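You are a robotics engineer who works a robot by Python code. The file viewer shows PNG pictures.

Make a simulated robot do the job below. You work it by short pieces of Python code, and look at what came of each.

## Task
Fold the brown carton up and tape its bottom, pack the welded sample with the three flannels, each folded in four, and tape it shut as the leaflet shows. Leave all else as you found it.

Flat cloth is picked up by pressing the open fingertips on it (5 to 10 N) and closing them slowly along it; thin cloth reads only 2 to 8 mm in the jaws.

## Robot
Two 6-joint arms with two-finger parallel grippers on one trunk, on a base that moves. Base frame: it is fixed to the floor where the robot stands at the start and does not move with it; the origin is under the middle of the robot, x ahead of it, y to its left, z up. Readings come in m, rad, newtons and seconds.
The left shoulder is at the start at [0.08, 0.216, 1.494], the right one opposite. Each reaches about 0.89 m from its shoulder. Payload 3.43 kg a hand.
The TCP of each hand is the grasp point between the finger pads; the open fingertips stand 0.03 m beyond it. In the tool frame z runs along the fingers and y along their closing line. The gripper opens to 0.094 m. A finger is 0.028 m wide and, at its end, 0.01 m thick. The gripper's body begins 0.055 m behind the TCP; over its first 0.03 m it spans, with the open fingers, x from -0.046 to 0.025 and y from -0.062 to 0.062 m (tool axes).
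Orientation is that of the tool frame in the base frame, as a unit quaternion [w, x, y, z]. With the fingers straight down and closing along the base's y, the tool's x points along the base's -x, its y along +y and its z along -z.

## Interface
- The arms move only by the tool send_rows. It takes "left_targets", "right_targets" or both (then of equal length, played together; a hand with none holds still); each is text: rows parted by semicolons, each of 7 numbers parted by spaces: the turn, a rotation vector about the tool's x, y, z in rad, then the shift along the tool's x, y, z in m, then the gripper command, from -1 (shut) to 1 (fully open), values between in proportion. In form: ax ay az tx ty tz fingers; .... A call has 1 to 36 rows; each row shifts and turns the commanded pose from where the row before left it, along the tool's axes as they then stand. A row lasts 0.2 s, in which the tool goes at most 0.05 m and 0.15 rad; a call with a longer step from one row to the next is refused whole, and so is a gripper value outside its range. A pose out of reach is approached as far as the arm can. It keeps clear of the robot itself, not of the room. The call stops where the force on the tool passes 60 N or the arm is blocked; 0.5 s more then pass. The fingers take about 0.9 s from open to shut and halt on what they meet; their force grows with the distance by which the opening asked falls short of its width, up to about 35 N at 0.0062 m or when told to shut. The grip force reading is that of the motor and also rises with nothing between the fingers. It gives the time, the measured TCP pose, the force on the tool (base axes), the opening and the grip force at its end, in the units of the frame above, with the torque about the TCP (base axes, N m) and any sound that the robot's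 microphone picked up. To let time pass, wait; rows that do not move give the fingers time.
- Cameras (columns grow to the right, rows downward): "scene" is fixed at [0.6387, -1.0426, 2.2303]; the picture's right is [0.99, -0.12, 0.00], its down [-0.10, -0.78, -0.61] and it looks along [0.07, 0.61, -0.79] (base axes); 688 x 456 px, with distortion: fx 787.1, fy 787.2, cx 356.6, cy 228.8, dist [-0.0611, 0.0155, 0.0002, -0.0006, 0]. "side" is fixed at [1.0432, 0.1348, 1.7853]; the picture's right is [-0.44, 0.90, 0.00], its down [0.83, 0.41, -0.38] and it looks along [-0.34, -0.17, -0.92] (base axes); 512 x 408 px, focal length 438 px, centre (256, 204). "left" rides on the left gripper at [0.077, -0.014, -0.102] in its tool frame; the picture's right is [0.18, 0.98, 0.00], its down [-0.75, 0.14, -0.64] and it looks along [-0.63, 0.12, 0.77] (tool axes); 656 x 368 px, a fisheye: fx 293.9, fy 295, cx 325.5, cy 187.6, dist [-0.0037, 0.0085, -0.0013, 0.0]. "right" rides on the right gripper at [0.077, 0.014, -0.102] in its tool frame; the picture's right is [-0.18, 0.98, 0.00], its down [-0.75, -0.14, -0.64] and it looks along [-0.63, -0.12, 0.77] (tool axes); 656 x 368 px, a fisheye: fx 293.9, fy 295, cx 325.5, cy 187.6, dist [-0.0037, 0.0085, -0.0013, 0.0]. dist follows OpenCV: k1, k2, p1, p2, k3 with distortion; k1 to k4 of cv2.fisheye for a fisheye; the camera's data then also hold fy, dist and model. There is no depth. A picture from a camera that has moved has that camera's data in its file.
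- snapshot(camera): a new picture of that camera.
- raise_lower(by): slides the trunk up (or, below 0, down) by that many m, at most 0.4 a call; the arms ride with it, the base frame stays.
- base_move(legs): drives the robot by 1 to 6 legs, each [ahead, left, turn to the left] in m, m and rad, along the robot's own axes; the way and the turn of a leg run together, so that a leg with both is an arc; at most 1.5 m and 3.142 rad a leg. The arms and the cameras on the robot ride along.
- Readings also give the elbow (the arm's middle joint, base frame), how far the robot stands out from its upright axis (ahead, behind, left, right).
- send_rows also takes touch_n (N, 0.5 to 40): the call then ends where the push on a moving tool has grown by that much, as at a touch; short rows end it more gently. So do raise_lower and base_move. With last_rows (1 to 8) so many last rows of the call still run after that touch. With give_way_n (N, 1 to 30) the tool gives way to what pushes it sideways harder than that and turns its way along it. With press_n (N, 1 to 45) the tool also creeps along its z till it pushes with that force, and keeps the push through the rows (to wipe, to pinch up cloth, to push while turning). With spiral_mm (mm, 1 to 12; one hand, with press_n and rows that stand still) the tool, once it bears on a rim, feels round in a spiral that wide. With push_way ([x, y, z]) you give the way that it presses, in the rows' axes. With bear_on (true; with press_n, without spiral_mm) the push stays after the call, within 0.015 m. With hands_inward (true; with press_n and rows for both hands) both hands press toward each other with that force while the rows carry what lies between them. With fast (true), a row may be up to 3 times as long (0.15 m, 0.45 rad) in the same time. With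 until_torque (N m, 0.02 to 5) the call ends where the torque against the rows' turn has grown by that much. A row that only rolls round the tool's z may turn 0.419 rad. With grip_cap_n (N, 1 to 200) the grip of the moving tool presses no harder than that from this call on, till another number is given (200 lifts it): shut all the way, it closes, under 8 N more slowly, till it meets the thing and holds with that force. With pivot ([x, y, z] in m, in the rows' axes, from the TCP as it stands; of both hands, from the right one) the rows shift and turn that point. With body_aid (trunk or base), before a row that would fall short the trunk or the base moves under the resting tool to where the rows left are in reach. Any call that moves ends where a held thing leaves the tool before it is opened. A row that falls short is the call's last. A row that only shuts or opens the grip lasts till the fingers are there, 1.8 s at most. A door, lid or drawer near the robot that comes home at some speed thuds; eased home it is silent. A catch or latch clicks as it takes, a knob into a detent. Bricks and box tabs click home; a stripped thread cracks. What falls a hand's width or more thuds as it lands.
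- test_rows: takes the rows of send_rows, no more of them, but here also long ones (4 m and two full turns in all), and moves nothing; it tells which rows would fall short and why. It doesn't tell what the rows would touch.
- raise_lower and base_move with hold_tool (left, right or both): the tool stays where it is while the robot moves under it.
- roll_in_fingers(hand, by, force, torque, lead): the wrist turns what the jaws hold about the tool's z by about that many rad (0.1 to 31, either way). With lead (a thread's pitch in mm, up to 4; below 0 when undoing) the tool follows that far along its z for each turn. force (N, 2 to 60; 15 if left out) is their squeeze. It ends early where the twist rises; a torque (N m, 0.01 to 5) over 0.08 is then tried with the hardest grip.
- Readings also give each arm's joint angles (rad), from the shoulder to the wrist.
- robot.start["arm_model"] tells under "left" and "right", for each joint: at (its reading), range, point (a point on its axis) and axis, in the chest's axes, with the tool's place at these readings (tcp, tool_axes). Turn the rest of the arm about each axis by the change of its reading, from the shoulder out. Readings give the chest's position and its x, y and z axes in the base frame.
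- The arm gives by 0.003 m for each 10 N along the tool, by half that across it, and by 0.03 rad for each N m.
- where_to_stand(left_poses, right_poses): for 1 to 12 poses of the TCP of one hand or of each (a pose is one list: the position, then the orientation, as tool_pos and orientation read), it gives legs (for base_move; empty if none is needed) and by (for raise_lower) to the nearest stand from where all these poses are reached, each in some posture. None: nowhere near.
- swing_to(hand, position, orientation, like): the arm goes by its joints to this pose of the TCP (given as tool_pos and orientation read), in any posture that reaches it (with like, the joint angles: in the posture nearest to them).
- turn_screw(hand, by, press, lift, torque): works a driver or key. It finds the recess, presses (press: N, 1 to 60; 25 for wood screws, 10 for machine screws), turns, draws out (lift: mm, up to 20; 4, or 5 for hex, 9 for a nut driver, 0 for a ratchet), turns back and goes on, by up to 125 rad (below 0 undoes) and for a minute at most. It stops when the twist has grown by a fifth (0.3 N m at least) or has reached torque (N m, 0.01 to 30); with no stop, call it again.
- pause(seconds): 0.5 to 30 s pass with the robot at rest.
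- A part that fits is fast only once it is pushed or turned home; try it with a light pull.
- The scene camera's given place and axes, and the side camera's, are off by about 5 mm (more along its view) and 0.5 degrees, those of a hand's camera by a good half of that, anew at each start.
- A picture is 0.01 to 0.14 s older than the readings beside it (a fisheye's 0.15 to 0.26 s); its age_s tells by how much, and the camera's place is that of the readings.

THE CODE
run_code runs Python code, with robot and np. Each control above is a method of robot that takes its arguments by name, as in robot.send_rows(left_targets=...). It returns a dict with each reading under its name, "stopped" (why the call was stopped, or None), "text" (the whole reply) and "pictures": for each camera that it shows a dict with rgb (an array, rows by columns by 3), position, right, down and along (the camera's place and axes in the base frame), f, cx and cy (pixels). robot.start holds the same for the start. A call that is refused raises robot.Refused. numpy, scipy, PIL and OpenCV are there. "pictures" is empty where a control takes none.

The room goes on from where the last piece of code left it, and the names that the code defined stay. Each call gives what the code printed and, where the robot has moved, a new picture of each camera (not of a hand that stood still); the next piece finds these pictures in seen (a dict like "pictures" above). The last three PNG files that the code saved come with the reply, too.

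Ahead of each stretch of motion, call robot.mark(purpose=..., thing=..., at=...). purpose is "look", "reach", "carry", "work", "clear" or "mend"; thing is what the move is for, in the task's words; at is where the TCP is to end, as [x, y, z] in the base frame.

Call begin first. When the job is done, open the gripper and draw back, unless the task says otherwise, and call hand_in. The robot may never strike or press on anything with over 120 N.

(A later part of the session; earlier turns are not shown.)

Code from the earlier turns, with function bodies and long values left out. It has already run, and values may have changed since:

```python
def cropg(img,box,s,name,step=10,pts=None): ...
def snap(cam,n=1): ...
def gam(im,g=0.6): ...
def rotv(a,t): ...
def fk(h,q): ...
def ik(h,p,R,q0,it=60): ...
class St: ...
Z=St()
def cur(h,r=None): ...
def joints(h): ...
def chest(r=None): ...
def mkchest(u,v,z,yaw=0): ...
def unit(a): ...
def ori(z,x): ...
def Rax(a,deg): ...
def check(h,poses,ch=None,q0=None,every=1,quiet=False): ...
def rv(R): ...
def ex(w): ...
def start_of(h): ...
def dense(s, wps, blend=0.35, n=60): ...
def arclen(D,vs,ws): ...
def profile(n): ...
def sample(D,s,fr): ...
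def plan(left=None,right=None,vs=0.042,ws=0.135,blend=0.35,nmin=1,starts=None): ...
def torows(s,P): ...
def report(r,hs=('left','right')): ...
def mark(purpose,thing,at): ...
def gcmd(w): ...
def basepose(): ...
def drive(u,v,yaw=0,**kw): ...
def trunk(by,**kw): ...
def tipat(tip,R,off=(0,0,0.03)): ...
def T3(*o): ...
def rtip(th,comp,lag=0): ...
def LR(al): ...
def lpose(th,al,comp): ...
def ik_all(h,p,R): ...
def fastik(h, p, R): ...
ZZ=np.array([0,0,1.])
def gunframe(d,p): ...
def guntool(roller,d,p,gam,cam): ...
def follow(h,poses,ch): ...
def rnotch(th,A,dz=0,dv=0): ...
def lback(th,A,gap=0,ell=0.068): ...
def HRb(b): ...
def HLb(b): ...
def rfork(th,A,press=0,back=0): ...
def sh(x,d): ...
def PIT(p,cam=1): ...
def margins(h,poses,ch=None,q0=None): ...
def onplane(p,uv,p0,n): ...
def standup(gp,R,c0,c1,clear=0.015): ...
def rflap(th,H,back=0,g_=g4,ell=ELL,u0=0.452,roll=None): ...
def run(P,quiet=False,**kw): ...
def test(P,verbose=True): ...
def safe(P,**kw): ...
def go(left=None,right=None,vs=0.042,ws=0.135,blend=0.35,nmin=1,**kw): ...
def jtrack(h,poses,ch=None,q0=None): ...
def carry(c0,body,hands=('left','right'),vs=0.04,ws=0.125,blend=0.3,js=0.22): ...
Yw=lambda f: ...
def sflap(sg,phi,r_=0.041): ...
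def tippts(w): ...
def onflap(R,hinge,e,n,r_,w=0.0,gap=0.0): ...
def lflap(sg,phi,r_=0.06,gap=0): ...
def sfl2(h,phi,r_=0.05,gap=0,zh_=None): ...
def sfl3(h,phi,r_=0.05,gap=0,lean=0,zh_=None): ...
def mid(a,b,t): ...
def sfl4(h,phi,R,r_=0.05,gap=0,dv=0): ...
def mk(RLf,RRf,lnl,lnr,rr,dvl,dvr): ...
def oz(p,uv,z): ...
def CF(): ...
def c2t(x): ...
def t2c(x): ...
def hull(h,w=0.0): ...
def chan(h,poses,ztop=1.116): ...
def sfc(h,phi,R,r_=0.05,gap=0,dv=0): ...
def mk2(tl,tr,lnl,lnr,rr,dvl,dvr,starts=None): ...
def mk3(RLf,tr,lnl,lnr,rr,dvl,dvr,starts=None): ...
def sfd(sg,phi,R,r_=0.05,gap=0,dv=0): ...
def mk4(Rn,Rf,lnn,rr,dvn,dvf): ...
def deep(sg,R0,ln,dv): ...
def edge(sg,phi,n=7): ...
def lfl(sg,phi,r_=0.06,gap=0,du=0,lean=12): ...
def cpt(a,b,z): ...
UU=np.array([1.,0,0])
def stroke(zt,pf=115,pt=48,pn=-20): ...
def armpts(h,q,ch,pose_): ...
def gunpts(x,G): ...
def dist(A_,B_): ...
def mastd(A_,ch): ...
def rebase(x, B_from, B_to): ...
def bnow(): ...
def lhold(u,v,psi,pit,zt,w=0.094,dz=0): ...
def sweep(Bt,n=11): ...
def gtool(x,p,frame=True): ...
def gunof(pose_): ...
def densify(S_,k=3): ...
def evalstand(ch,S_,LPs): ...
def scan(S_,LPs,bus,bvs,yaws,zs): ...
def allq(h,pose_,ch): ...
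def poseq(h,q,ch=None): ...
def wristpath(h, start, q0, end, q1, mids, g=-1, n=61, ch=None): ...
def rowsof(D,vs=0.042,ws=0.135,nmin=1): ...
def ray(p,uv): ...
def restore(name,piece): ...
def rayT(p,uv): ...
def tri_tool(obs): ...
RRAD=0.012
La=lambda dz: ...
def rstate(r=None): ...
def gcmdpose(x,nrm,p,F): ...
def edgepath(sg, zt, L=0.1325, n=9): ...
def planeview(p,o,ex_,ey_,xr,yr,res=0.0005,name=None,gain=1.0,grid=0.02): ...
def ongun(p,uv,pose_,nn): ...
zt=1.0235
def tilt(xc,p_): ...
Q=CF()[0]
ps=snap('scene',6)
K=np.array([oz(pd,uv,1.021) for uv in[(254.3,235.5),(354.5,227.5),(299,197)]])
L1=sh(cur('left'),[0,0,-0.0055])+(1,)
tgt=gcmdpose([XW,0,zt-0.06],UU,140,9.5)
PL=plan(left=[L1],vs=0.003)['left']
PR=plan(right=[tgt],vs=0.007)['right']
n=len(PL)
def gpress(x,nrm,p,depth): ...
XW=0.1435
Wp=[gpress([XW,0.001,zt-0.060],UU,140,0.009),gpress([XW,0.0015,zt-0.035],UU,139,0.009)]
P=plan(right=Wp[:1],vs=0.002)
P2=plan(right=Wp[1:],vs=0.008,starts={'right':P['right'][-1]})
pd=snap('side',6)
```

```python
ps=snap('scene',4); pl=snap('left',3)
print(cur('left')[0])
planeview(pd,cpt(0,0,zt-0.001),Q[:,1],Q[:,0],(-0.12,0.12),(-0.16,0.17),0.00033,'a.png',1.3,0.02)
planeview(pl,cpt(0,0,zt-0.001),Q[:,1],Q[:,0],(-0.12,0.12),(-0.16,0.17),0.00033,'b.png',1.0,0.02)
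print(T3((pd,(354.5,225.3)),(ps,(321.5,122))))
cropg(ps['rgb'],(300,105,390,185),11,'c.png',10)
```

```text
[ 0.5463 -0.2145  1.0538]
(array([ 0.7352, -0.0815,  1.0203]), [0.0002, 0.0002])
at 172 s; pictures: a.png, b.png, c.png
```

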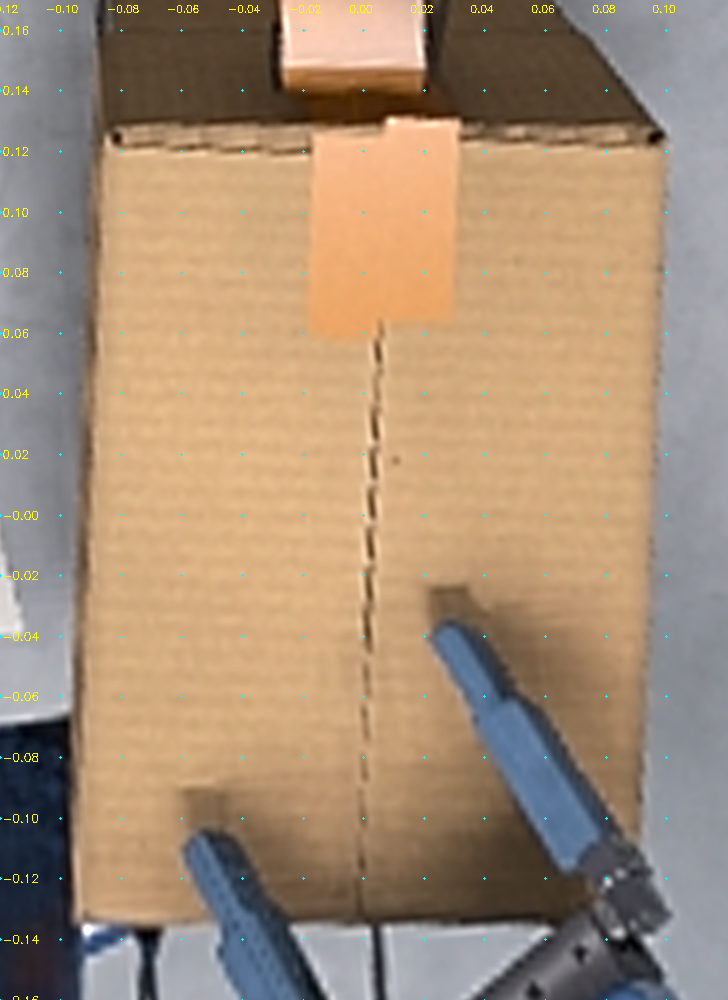

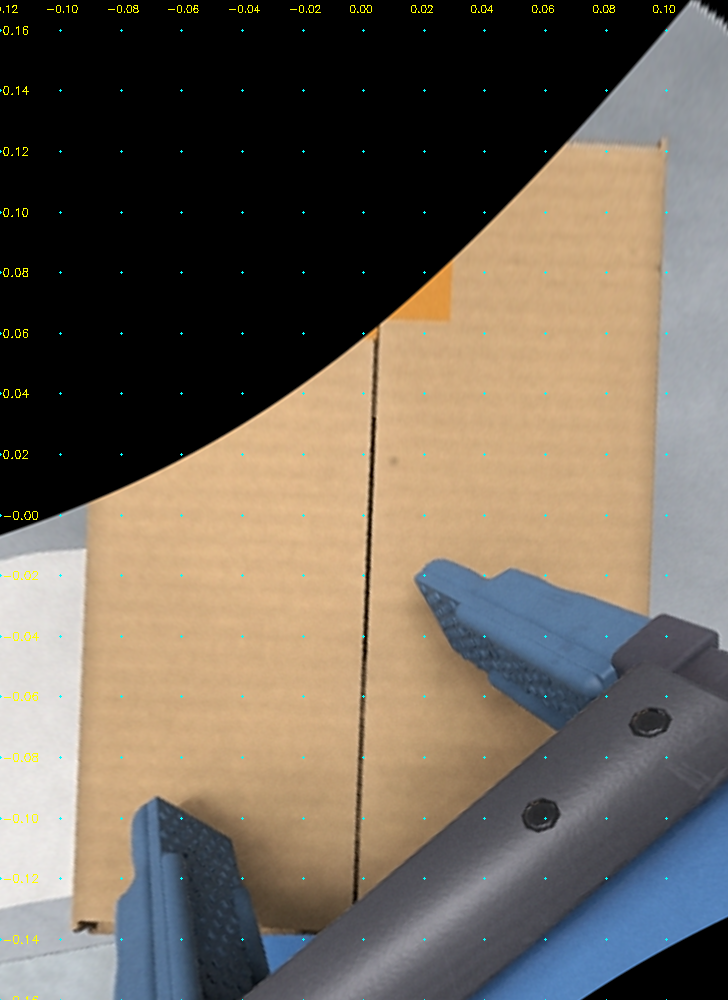

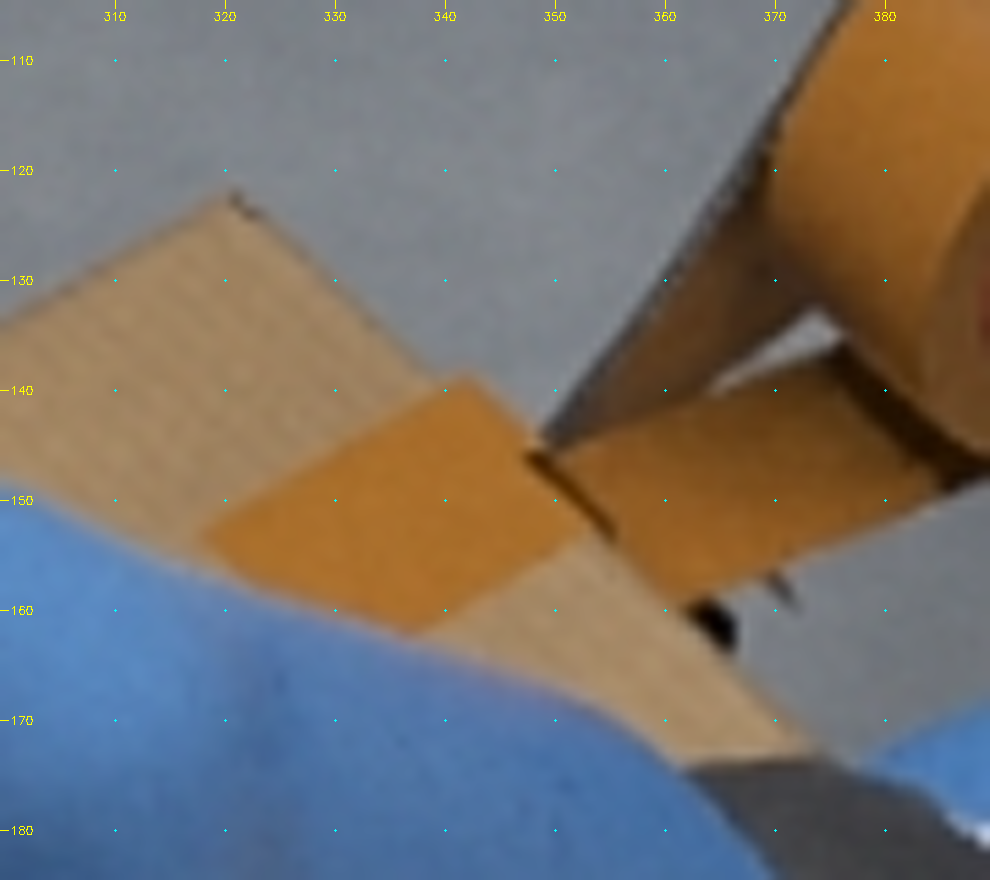

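```python
CC=cpt(-0.004,0.0028,0)[:2]; CY=12.2; Q=CF()[0]; zt=1.0222; rstate()
def edgepath(sg,zt,L=0.1322,n=9):
    o=[]
    for a in np.linspace(0,90,n):
        t=np.radians(a); nr=np.array([sg*np.cos(t),0,np.sin(t)]); cs=[np.array([sg*L,0,zt-0.003]),np.array([sg*(L-0.0055),0,zt])]
        w=np.clip((a-45)/20,0,1); o.append((cs[0]*(1-w)+cs[1]*w+RRAD*nr,nr))
    return o
E=edgepath(1,zt)
Wp=[gpress([0.1442,-0.006,zt-0.018],UU,136,0.005)]+[gpress(x+[0,-0.0055,0],nr,p_,d_) for (x,nr),p_,d_ in zip(E,np.linspace(131,72,len(E)),np.linspace(0.005,0.0028,len(E)))]+[gpress([0.08,-0.003,zt+RRAD],ZZ,61,0.003)]
P=plan(right=Wp,vs=0.018,ws=0.1,blend=0.2); print(len(P['right']),margins('right',P['right']))
mark('work','tape on the carton bottom',Wp[-1][0])
r=safe(P); rstate()
pd=snap('side',10)
planeview(pd,cpt(0.1325,0,zt),Q[:,1],ZZ,(-0.11,0.12),(-0.22,0.03),0.0003,'a.png',2.0)
planeview(pd,cpt(0,0,zt),Q[:,1],Q[:,0],(-0.12,0.12),(-0.16,0.17),0.0004,'b.png',1.3,0.02);
```

```text
roller [ 0.1429 -0.0064  0.9857] pitch 137.5 Fc [ 4.5 -0.  -4.8] Tc [ 0.16 -0.62 -0.24] | left Fc [-0.6  0.4 11.4]
22 mar [1.48 0.82 0.15 1.02 0.39 0.67]  min|q6| 1.37 maxdq 0.11 Dmax 0.629 end [ 0.25 -0.33  2.41 -1.85  1.37  1.44]
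t=176.8 stopped=None
 r p=[ 0.6066 -0.2178  1.2035] F=[1.9 0.6 5.6] T=[-0.13 -0.33  0.33] gap=0.0262 fg=34.8 q=[ 0.26 -0.34  2.42 -1.84  1.36  1.41] dev=[-1.8 -0.9  1.3] 0.026
 right joints allow a turn about the tool's z of: [1.571, -4.363] | heard: rip, rip, rip | stops so far: 2, the hardest at 78 N
 roller [ 0.0825 -0.0027  1.0351] pitch 59.5 Fc [2.  0.2 5.6] Tc [-0.2  -0.3   0.33] | left Fc [-0.7  0.4 10.3]
at 177 s; pictures: scene, right, side, a.png, b.png
```

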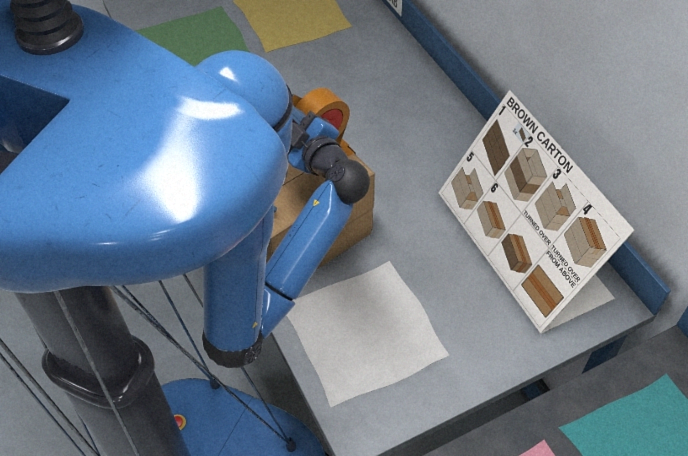

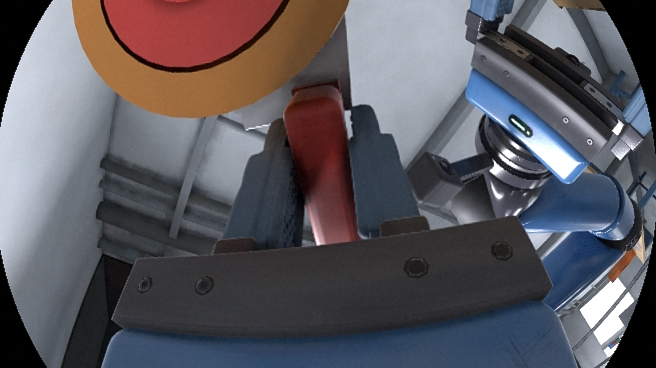

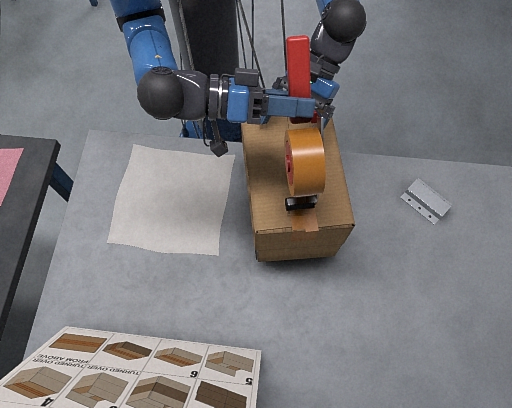

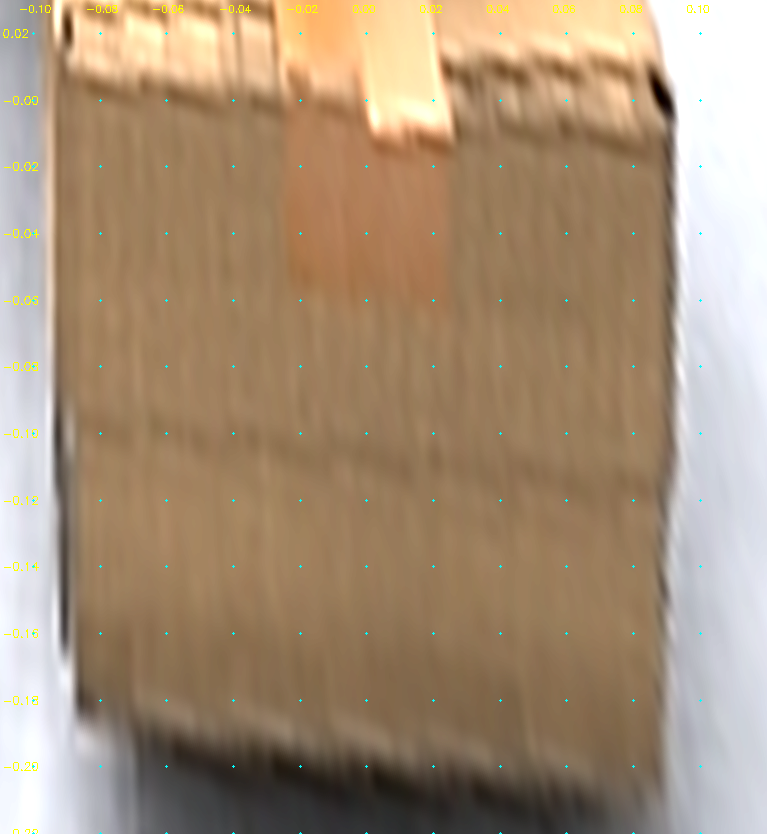

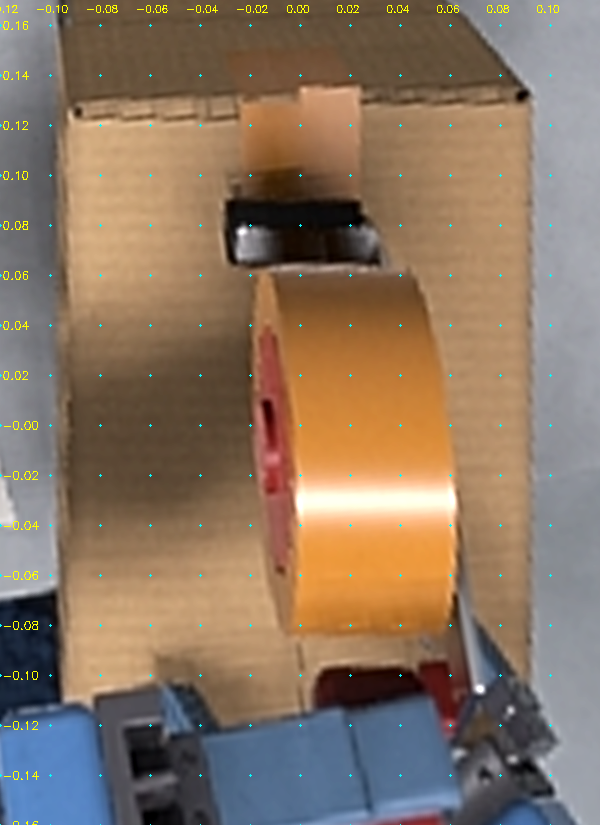

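```python
Lb=lambda dz,u_=-0.02,v_=0.066,psi=84:c2t(lhold(u_,v_,psi,45,zt,dz=dz))
p0,R0=cur('left')
Wl=[(p0+[0,0.003,0.012],R0,1),Lb(0.014,-0.06,0.05,60),Lb(0.012),Lb(-0.005)]
P=plan(left=Wl,vs=0.02,ws=0.12); print(len(P['left']),margins('left',P['left']))
x,G=gunof(cur('right')); gp=gunpts(x,G); A_=armpts('right',joints('right'),chest(),cur('right'))
for w in P['left']:
    Lh=np.c_[w[0]+hull('left',0.094)@w[1].T,np.full(len(hull('left',0.094)),0.003)]; print(dist(gp,Lh).round(3),end=' ')
mark('work','carton',Wl[-1][0])
r=safe(P); rstate()
```

```text
10 mar [1.3  0.91 0.31 2.01 0.08 0.45]  min|q6| 1.33 maxdq 0.15 Dmax 0.494 end [-0.23  0.19  1.75  0.84 -1.91  1.76]
0.022 0.023 0.026 0.034 0.039 0.039 0.038 0.034 0.036 0.038 t=179.2 stopped=None
 l p=[ 0.5863 -0.1287  1.0541] F=[-1.5 -0.3 14.3] T=[-0.36  0.06  0.31] gap=0.0938 fg=0.0 q=[-0.23  0.19  1.76  0.85 -1.92  1.77] dev=[-1.3 -0.1  5.8] 0.007
 left joints allow a turn about the tool's z of: [4.712, -1.222] | heard: rip | stops so far: 2, the hardest at 78 N
 roller [ 0.0807 -0.0024  1.0349] pitch 59.8 Fc [1.7 0.7 5.3] Tc [-0.05 -0.21  0.29] | left Fc [-1.5  0.  14.3]
at 179 s; pictures: scene, left, side
```

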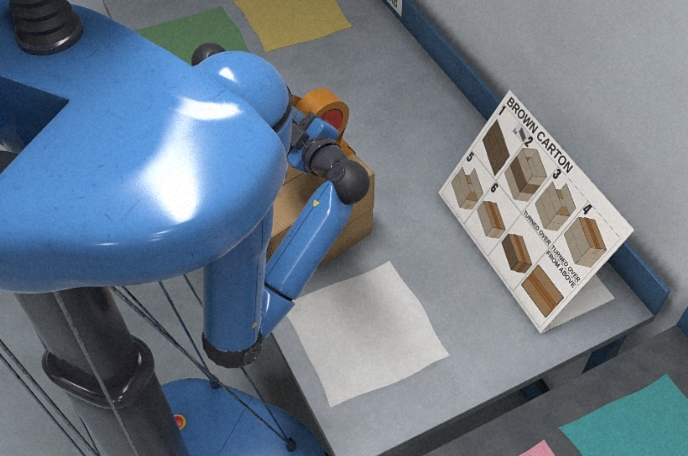

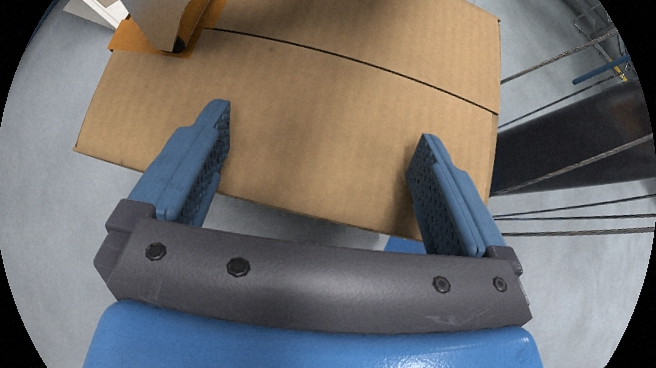

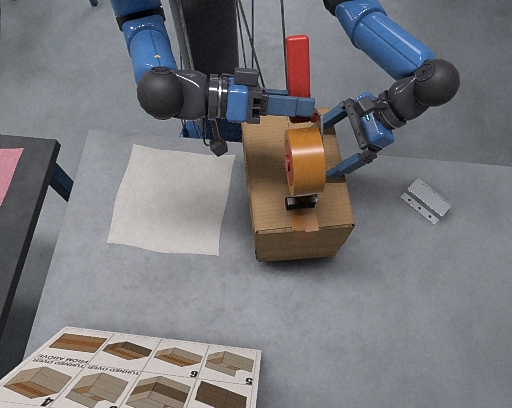

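```python
def nearpath(zt,p0,depth=0.007,vo=-0.001,tail=0.058):
    E=edgepath(-1,zt)[::-1]
    W_=[gpress([-0.115,vo,zt+RRAD],ZZ,p0-12,0.003)]+[gpress(x+[0,vo,0],nr,p_,d_) for (x,nr),p_,d_ in zip(E,np.linspace(p0-18,-14,len(E)),np.linspace(0.003,depth,len(E)))]
    return W_+[gpress([-0.1442,vo,zt-0.025],-UU,-20,depth),gpress([-0.1442,vo,zt-tail],-UU,-22,depth)]
def cutpath(zt,vo=-0.001,tail=0.058,pend=66):
    return [gpress([-0.1442,vo,zt-tail],-UU,p_,d_) for p_,d_ in zip(np.linspace(-11,pend,8),np.linspace(0.005,0.003,8))]
c,C=chest()
for back in(0.16,0.175,0.19):
    ch=(c-Q[:,0]*back,C); st=sh(cur('right'),-Q[:,0]*back)+(-1,)
    Pn=plan(right=nearpath(zt,60)+cutpath(zt),vs=0.02,ws=0.11,blend=0.2,starts={'right':st})['right']
    qq=jtrack('right',Pn,ch); md=min(mastd(np.vstack([armpts('right',q,ch,w)[8:],gunpts(*gunof(w))]),ch) for q,w in zip(qq,Pn))
    print(back,margins('right',Pn,ch),'mast %.3f'%md); print('   ',margins('left',[cur('left')],ch))
```

```text
0.16 mar [1.48 0.35 0.11 1.02 0.66 1.51]  min|q6| 0.67 maxdq 0.24 Dmax 0.594 end [ 0.19 -0.51  2.34 -1.81  1.26  1.29] mast 0.044
    mar [1.58 1.5  0.98 2.06 0.32 1.39]  min|q6| 1.69 maxdq 0.00 Dmax 0.630 end [-0.29  0.66  1.02  0.8  -1.69  1.61]
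0.175 mar [1.62 0.38 0.13 1.03 0.66 1.55]  min|q6| 0.79 maxdq 0.22 Dmax 0.598 end [ 0.21 -0.46  2.31 -1.81  1.29  1.3 ] mast 0.044
    mar [1.57 1.44 0.87 2.07 0.36 1.43]  min|q6| 1.65 maxdq 0.00 Dmax 0.644 end [-0.3   0.72  0.91  0.79 -1.65  1.58]
0.19 mar [1.62 0.42 0.15 1.03 0.67 1.63]  min|q6| 0.88 maxdq 0.20 Dmax 0.594 end [ 0.23 -0.42  2.28 -1.81  1.31  1.32] mast 0.043
    mar [1.57 1.37 0.74 2.07 0.4  1.47]  min|q6| 1.61 maxdq 0.00 Dmax 0.657 end [-0.3   0.79  0.78  0.79 -1.61  1.54]
at 179 s; pictures: none, as the robot has not moved
```

```python
bp,by=basepose(); d=-Q[:,0]*0.175+Q[:,1]*0.001
mark('work','tape on the carton bottom',cur('right')[0]+d)
l0=cur('left'); hid={h:Z.cmd[h][0]-cur(h)[0] for h in Z.cmd}; hidR={h:cur(h)[1].T@Z.cmd[h][1] for h in Z.cmd}
r=drive(bp[0]+d[0],bp[1]+d[1],by,hold_tool='left'); rstate(); print((cur('left')[0]-l0[0]).round(4))
pd=snap('side',6)
planeview(pd,cpt(0,0,zt),Q[:,1],Q[:,0],(-0.12,0.12),(-0.16,0.17),0.0004,'b.png',1.3,0.02);
```

```text
t=183.2 stopped=None
 l p=[ 0.5867 -0.1284  1.0543] F=[ 1.4 -0.5 10.8] T=[-0.35  0.09  0.21] gap=0.0936 fg=0.0 q=[-0.3   0.72  0.91  0.79 -1.65  1.58]
 r p=[ 0.4335 -0.2543  1.2038] F=[-0.1  0.1  3.8] T=[ 0.19 -0.29 -0.23] gap=0.0262 fg=34.6 q=[ 0.26 -0.34  2.42 -1.84  1.36  1.42]
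 heard: rip, rip, rip | stops so far: 2, the hardest at 78 N
base (array([ 0.0612, -0.4219]), np.float64(0.6595119296270819)) [ 0.0629 -0.4201  1.4614]
 roller [-0.0951 -0.002   1.035 ] pitch 59.8 Fc [-0.   0.1  3.8] Tc [ 0.12 -0.33 -0.23] | left Fc [ 1.3 -0.8 10.8]
[0.0004 0.0003 0.0002]
at 183 s; pictures: scene, right, side, b.png
```

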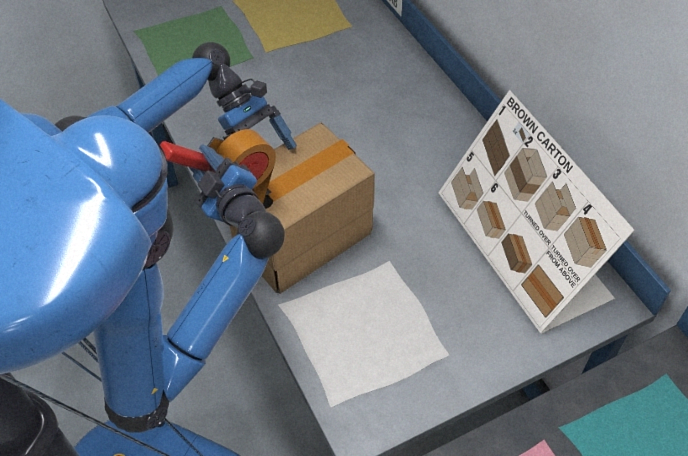

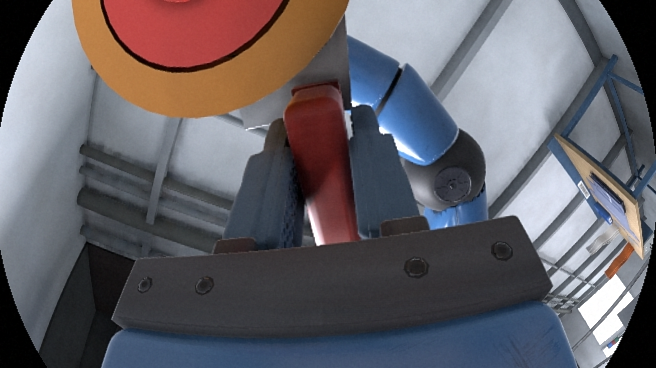

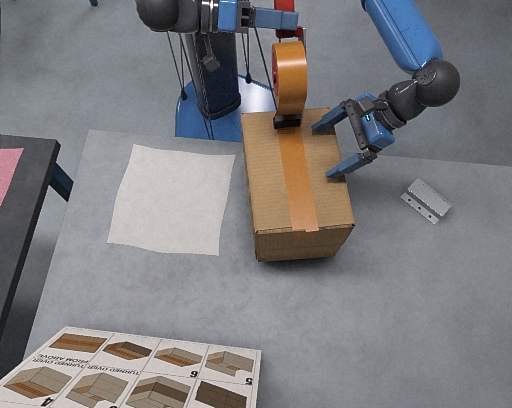

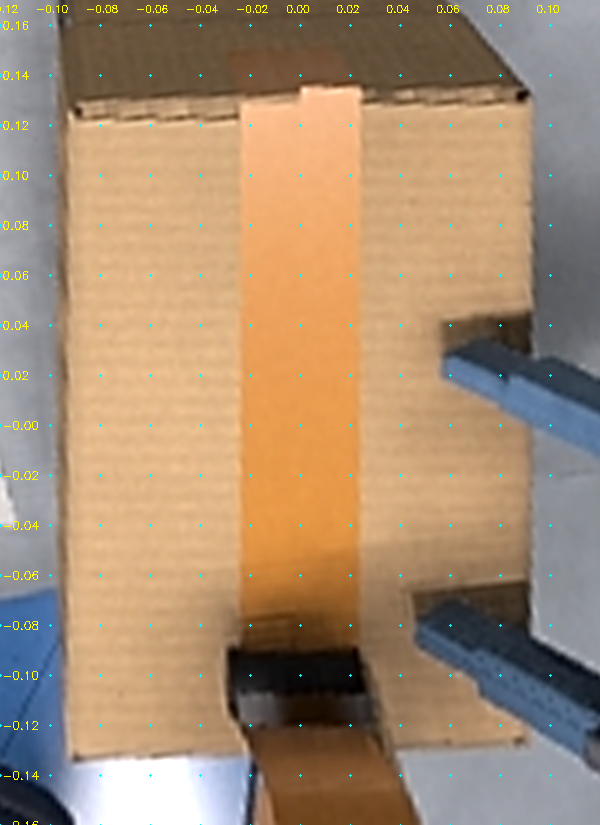

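```python
for h in('left','right'): Z.cmd[h]=(cur(h)[0]+hid[h],cur(h)[1]@hidR[h])
Wp=nearpath(zt,60,depth=0.007,tail=0.06)
P=plan(right=Wp,vs=0.02,ws=0.105,blend=0.2); print(len(P['right']),margins('right',P['right']))
mark('work','tape on the carton bottom',Wp[-1][0])
r=safe(P); rstate()
ps=snap('scene',6); cropg(np.clip(ps['rgb']*1.4,0,255).astype(np.uint8),(160,150,320,300),7,'b.png',10)
```

```text
21 mar [1.62 0.38 0.13 1.01 0.66 1.53]  min|q6| 0.82 maxdq 0.20 Dmax 0.604 end [-0.04 -0.41  1.2  -1.03  1.21 -1.47]
t=187.9 stopped=None
 r p=[ 0.3175 -0.2769  0.8805] F=[-2.4 -0.7 -0.9] T=[-0.4   0.42  0.07] gap=0.0262 fg=35.0 q=[-0.03 -0.39  1.16 -1.02  1.23 -1.5 ] dev=[ 2.4  1.4 -3.8] 0.019
 right joints allow a turn about the tool's z of: [4.363, -1.396] | heard: rip, rip | stops so far: 2, the hardest at 78 N
 roller [-0.136  -0.0006  0.9616] pitch -23.0 Fc [-2.5 -0.2 -0.9] Tc [-0.3   0.49  0.07] | left Fc [ 0.  -0.5  4. ]
at 188 s; pictures: scene, right, side, b.png
```

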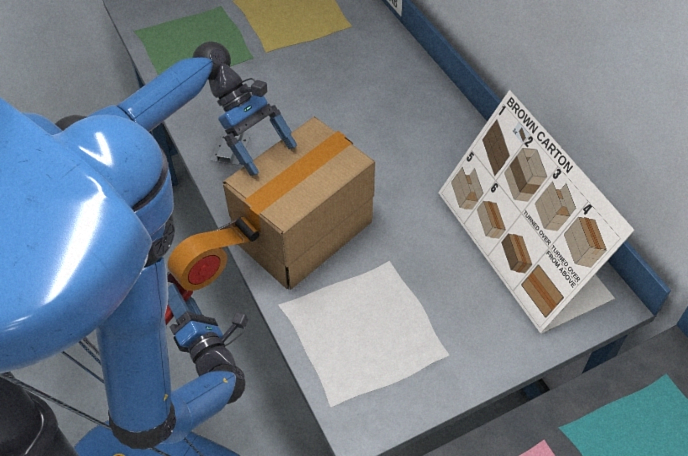

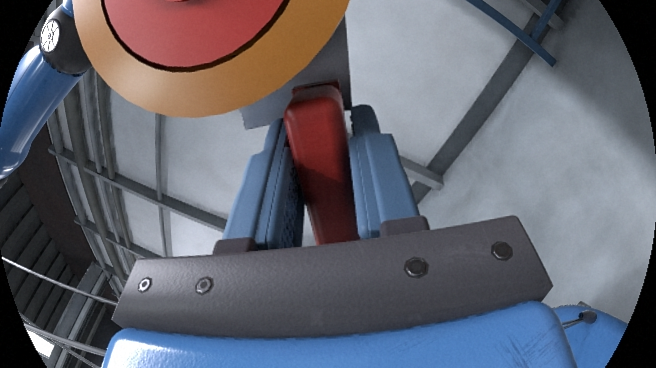

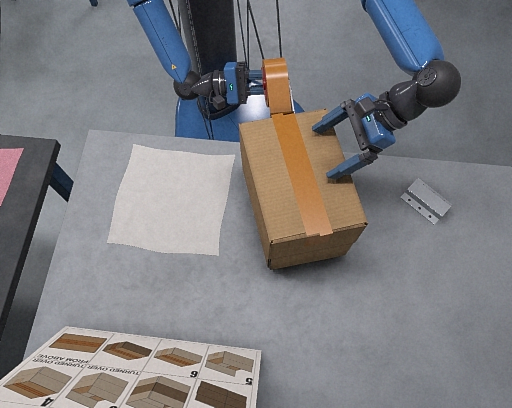

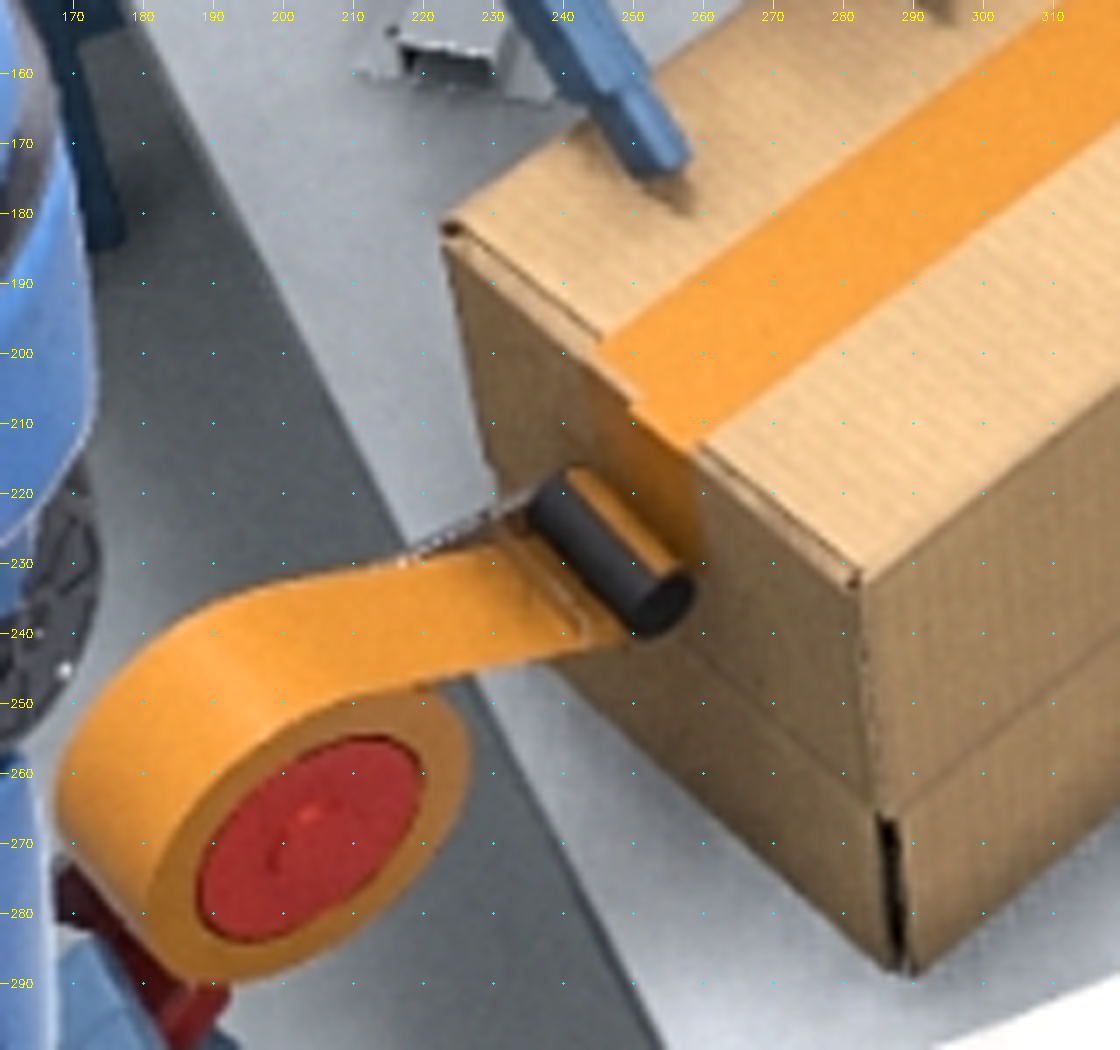

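```python
pd=snap('side',6); pl=snap('left',3)
cropg(pd['rgb'],(225,90,385,285),6,'a.png',10)
K=[T3((pd,(239.5,124)),(ps,(282.5,233))),T3((pd,(367,223.5)),(ps,(316.5,117))),T3((pd,(270,243.5)),(ps,(375,160))),T3((pd,(326,109)),(ps,(222.5,183.5)))]
for k in K: print(k)
print([oz(pd,uv,1.02).round(4) for uv in[(239.5,124),(367,223.5),(270,243.5),(326,109)]])
```

```text
(array([ 0.537 , -0.3182,  1.018 ]), [0.0, 0.0])
(array([ 0.7311, -0.0604,  1.0204]), [0.0025, 0.0025])
(array([ 0.7855, -0.2338,  1.0205]), [0.0001, 0.0001])
(array([ 0.4808, -0.1432,  1.0148]), [0.0002, 0.0002])
[array([ 0.5383, -0.318 ,  1.02  ]), array([ 0.7291, -0.0583,  1.02  ]), array([ 0.7855, -0.2339,  1.02  ]), array([ 0.4843, -0.1437,  1.02  ])]
at 188 s; pictures: a.png
```

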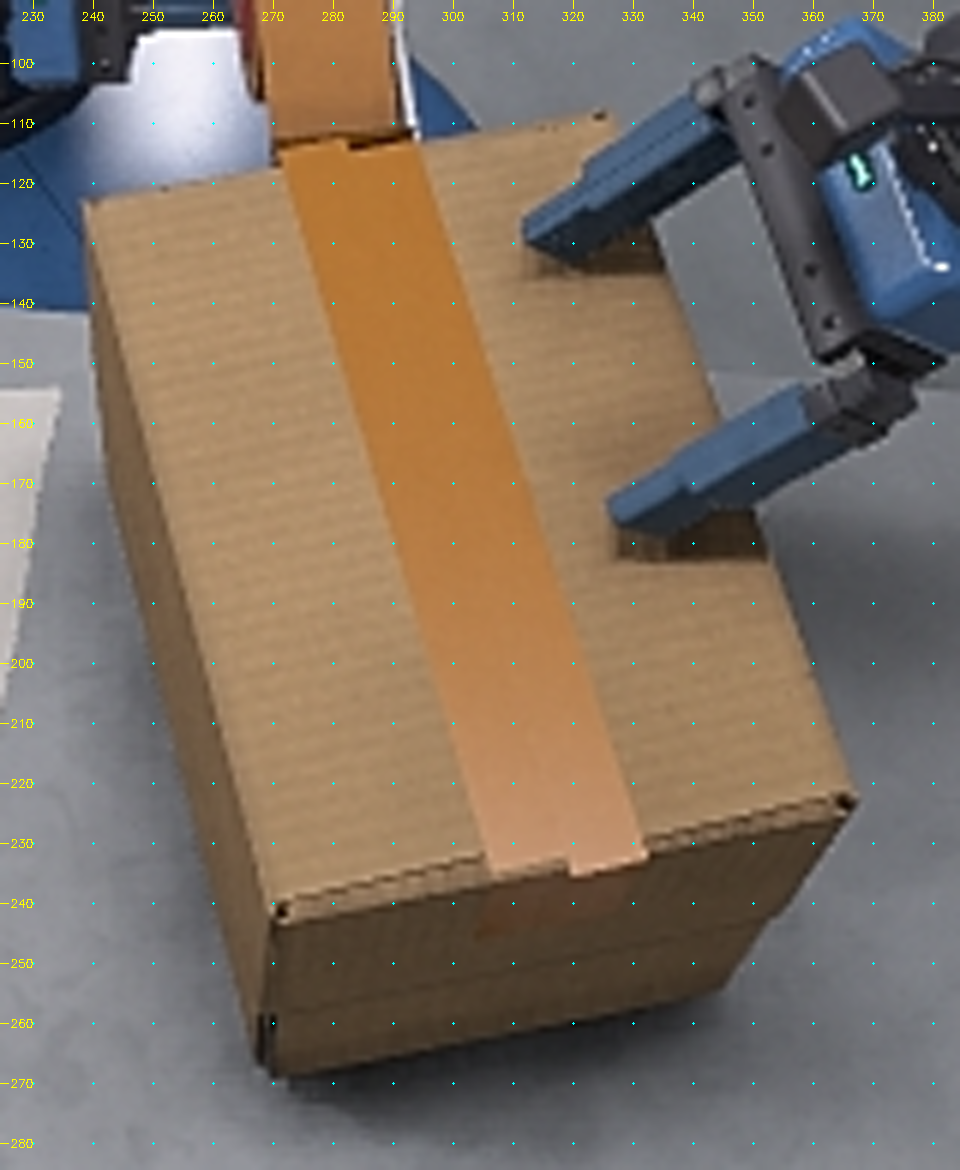

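```python
CC=np.array([0.637,-0.191]); CY=17.5; Q=CF()[0]; rstate()
x,G=gunof(cur('right')); xc=t2c((x,np.eye(3)))[0]; Z.cmd.pop('right')
Wp=[gpress([-0.1442,xc[1]*0.7,xc[2]],-UU,p_,d_) for p_,d_ in zip(np.linspace(-11,68,8),np.linspace(0.002,0.001,8))]
PR=plan(right=Wp,vs=0.026,ws=0.125,blend=0.3)['right']; print(len(PR),margins('right',PR))
Lc=Z.cmd['left']; PL=plan(left=[(Lc[0]+[0,0,-0.003],Lc[1],1)],vs=0.001)['left']; PL=PL+[PL[-1]]*(len(PR)-len(PL))
Lh=np.c_[Lc[0]+hull('left',0.094)@Lc[1].T,np.full(len(hull('left',0.094)),0.003)]; print(min(dist(gunpts(*gunof(w)),Lh) for w in PR))
mark('work','tape on the carton bottom',Wp[-1][0])
r=safe({'left':PL,'right':PR}); rstate()
ps=snap('scene',6); cropg(np.clip(ps['rgb']*1.4,0,255).astype(np.uint8),(160,120,320,300),6,'b.png',10)
```

```text
roller [-0.1499  0.0074  0.9616] pitch -23.1 Fc [-2.5  0.  -0.9] Tc [-0.26  0.52  0.07] | left Fc [-0.  -0.5  4. ]
15 mar [1.56 0.49 0.32 1.1  0.53 1.59]  min|q6| 1.25 maxdq 0.23 Dmax 0.601 end [ 0.31 -0.35  2.24 -1.76  1.48  1.34]
0.028817014258370643
TEST: right hand would fall short: row 9, 10, 11, 12, 13, 14, 15 (row 9: the arm would meet the robot's body; short by 0.01 m and 0.052 rad; another posture of the arm reaches the last pose; with body_aid the robot looks for a place from which the rows are in reach)
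not run
 roller [-0.1499  0.0074  0.9616] pitch -23.1 Fc [-2.5  0.  -0.9] Tc [-0.26  0.52  0.07] | left Fc [-0.  -0.5  4. ]
at 188 s; pictures: scene, side, b.png
```

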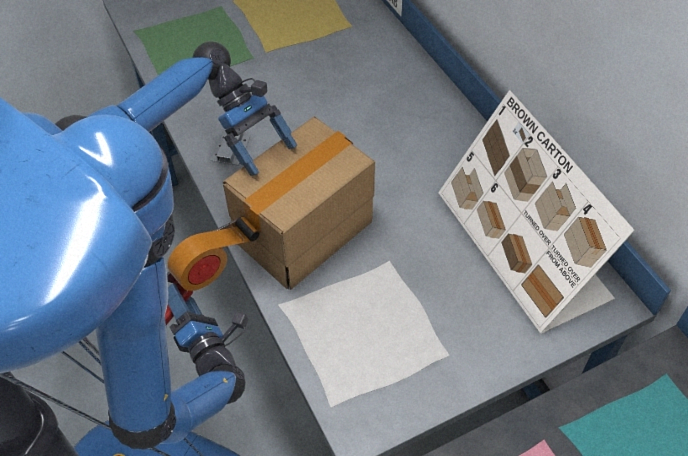

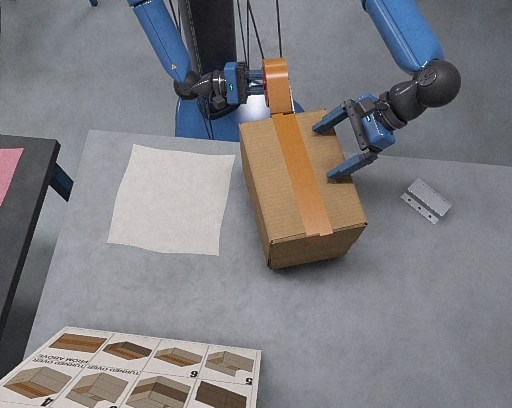

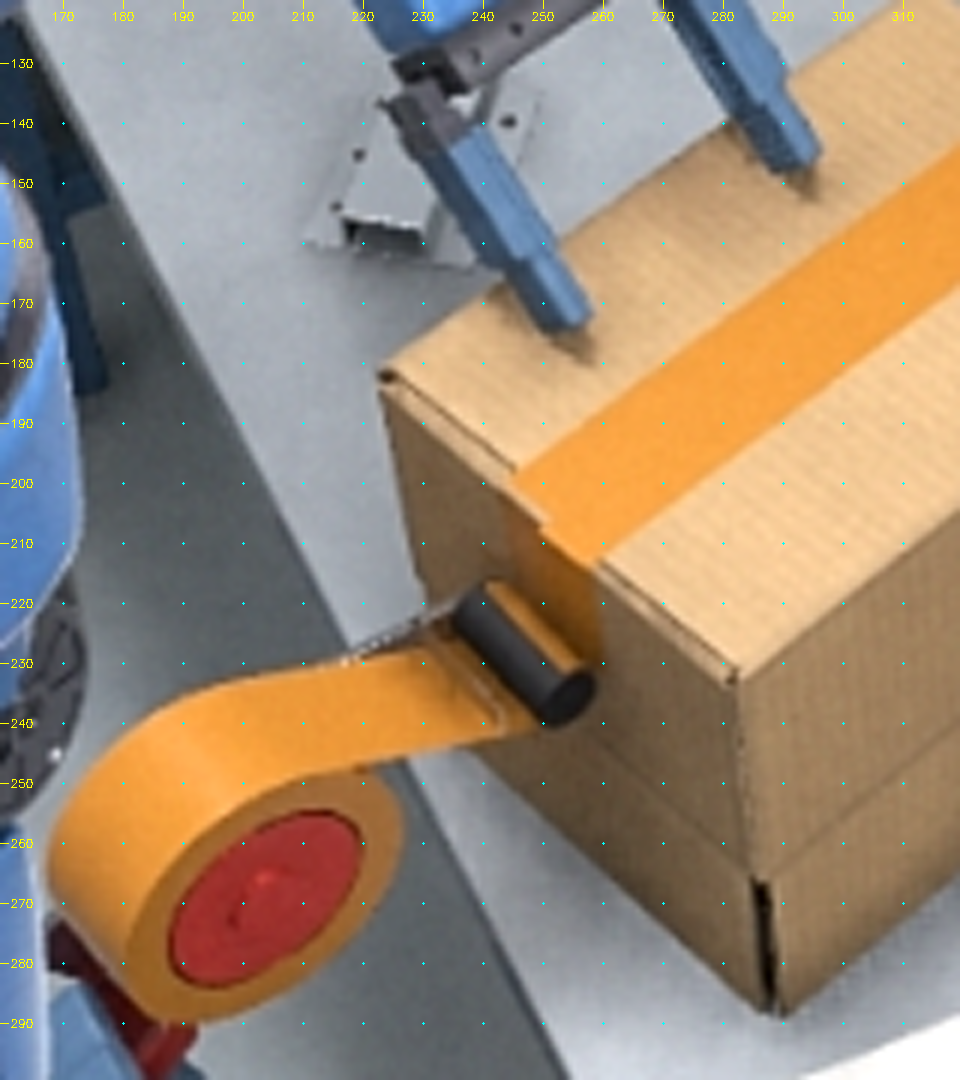

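```python
x,G=gunof(cur('right'))
for cy in(14,12.2,10):
    CYs=CY; CY=cy; xc=t2c((x,np.eye(3)))[0]
    Wp=[gtool(xc+[d_,-0.002*k/7,0],p_) for k,(p_,d_) in enumerate(zip(np.linspace(-11,68,8),np.linspace(0.002,0.003,8)))]; CY=CYs
    PR=plan(right=Wp,vs=0.026,ws=0.125,blend=0.3)['right']; print(cy,len(PR),margins('right',PR))
    PL=plan(left=[(Lc[0]+[0,0,-0.003],Lc[1],1)],vs=0.001)['left']; PL=PL+[PL[-1]]*(len(PR)-len(PL))
    if test({'left':PL,'right':PR}): break
else: PR=None
if PR:
    mark('work','tape on the carton bottom',Wp[-1][0])
    r=run({'left':PL,'right':PR}); rstate()
    ps=snap('scene',6); cropg(np.clip(ps['rgb']*1.4,0,255).astype(np.uint8),(160,120,320,300),6,'b.png',10)
```

```text
14 15 mar [1.6  0.45 0.29 1.07 0.62 1.58]  min|q6| 1.03 maxdq 0.23 Dmax 0.600 end [ 0.27 -0.4   2.27 -1.79  1.38  1.34]
TEST: every row is in reach
t=191.3 stopped=None
 l p=[ 0.5872 -0.1283  1.0543] F=[-1.5 -0.7  9.2] T=[-0.19  0.22  0.31] gap=0.0938 fg=0.2 q=[-0.3   0.73  0.9   0.79 -1.65  1.57] dev=[-0.8  0.1  8.8] 0.010
 r p=[ 0.4211 -0.2581  1.1473] F=[-4.7 -1.  -2.4] T=[-0.06  0.87 -0.05] gap=0.0262 fg=34.8 q=[ 0.26 -0.39  2.28 -1.79  1.39  1.38] dev=[-1.   1.2  3.8] 0.018
 left joints allow a turn about the tool's z of: [4.538, -1.396] | right joints allow a turn about the tool's z of: [1.571, -4.363] | stops so far: 2, the hardest at 78 N
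 roller [-0.1508  0.0069  0.9641] pitch 69.0 Fc [-4.8  0.5 -2.4] Tc [ 0.2   0.84 -0.05] | left Fc [-1.7 -0.2  9.2]
at 191 s; pictures: scene, right, side, b.png
```

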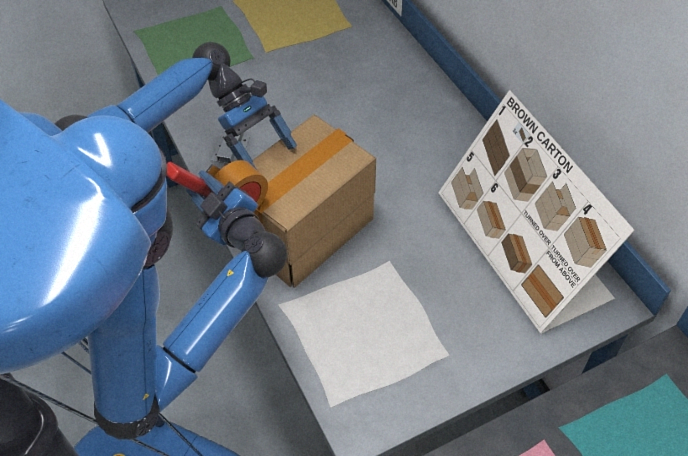

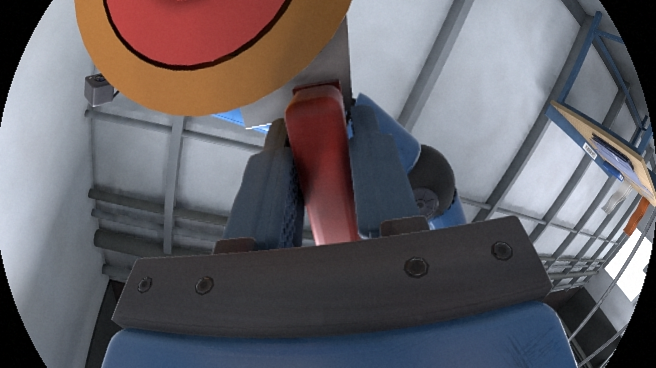

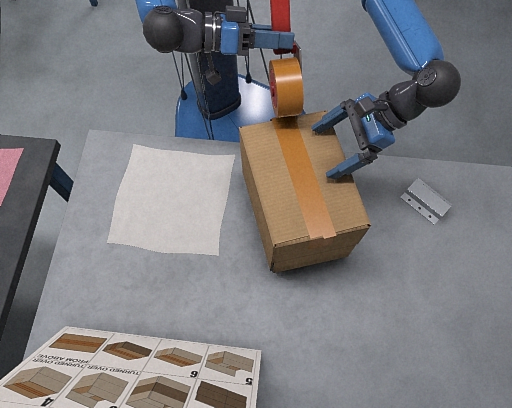

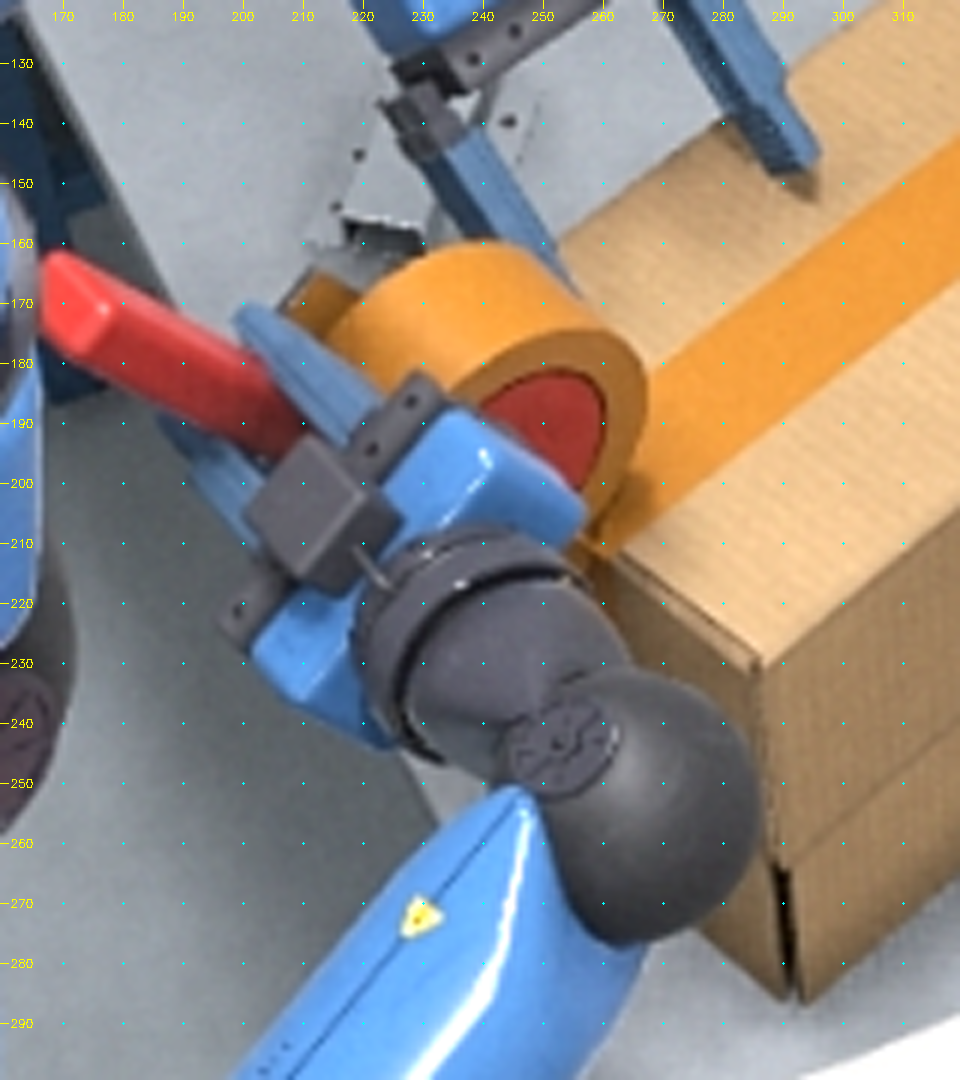

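```python
pl=snap('left',4); pd=snap('side',6)
cropg(pl['rgb'],(400,0,656,220),5,'a.png',20); cropg(pd['rgb'],(240,40,340,140),10,'b.png',10)
print([oz(pd,uv,1.02).round(4) for uv in[(239.5,126),(370.5,225.5),(273,246.5),(325.5,111)]])
```

```text
[array([ 0.543 , -0.3174,  1.02  ]), array([ 0.7324, -0.0519,  1.02  ]), array([ 0.7906, -0.228 ,  1.02  ]), array([ 0.4893, -0.1445,  1.02  ])]
at 191 s; pictures: a.png, b.png
```

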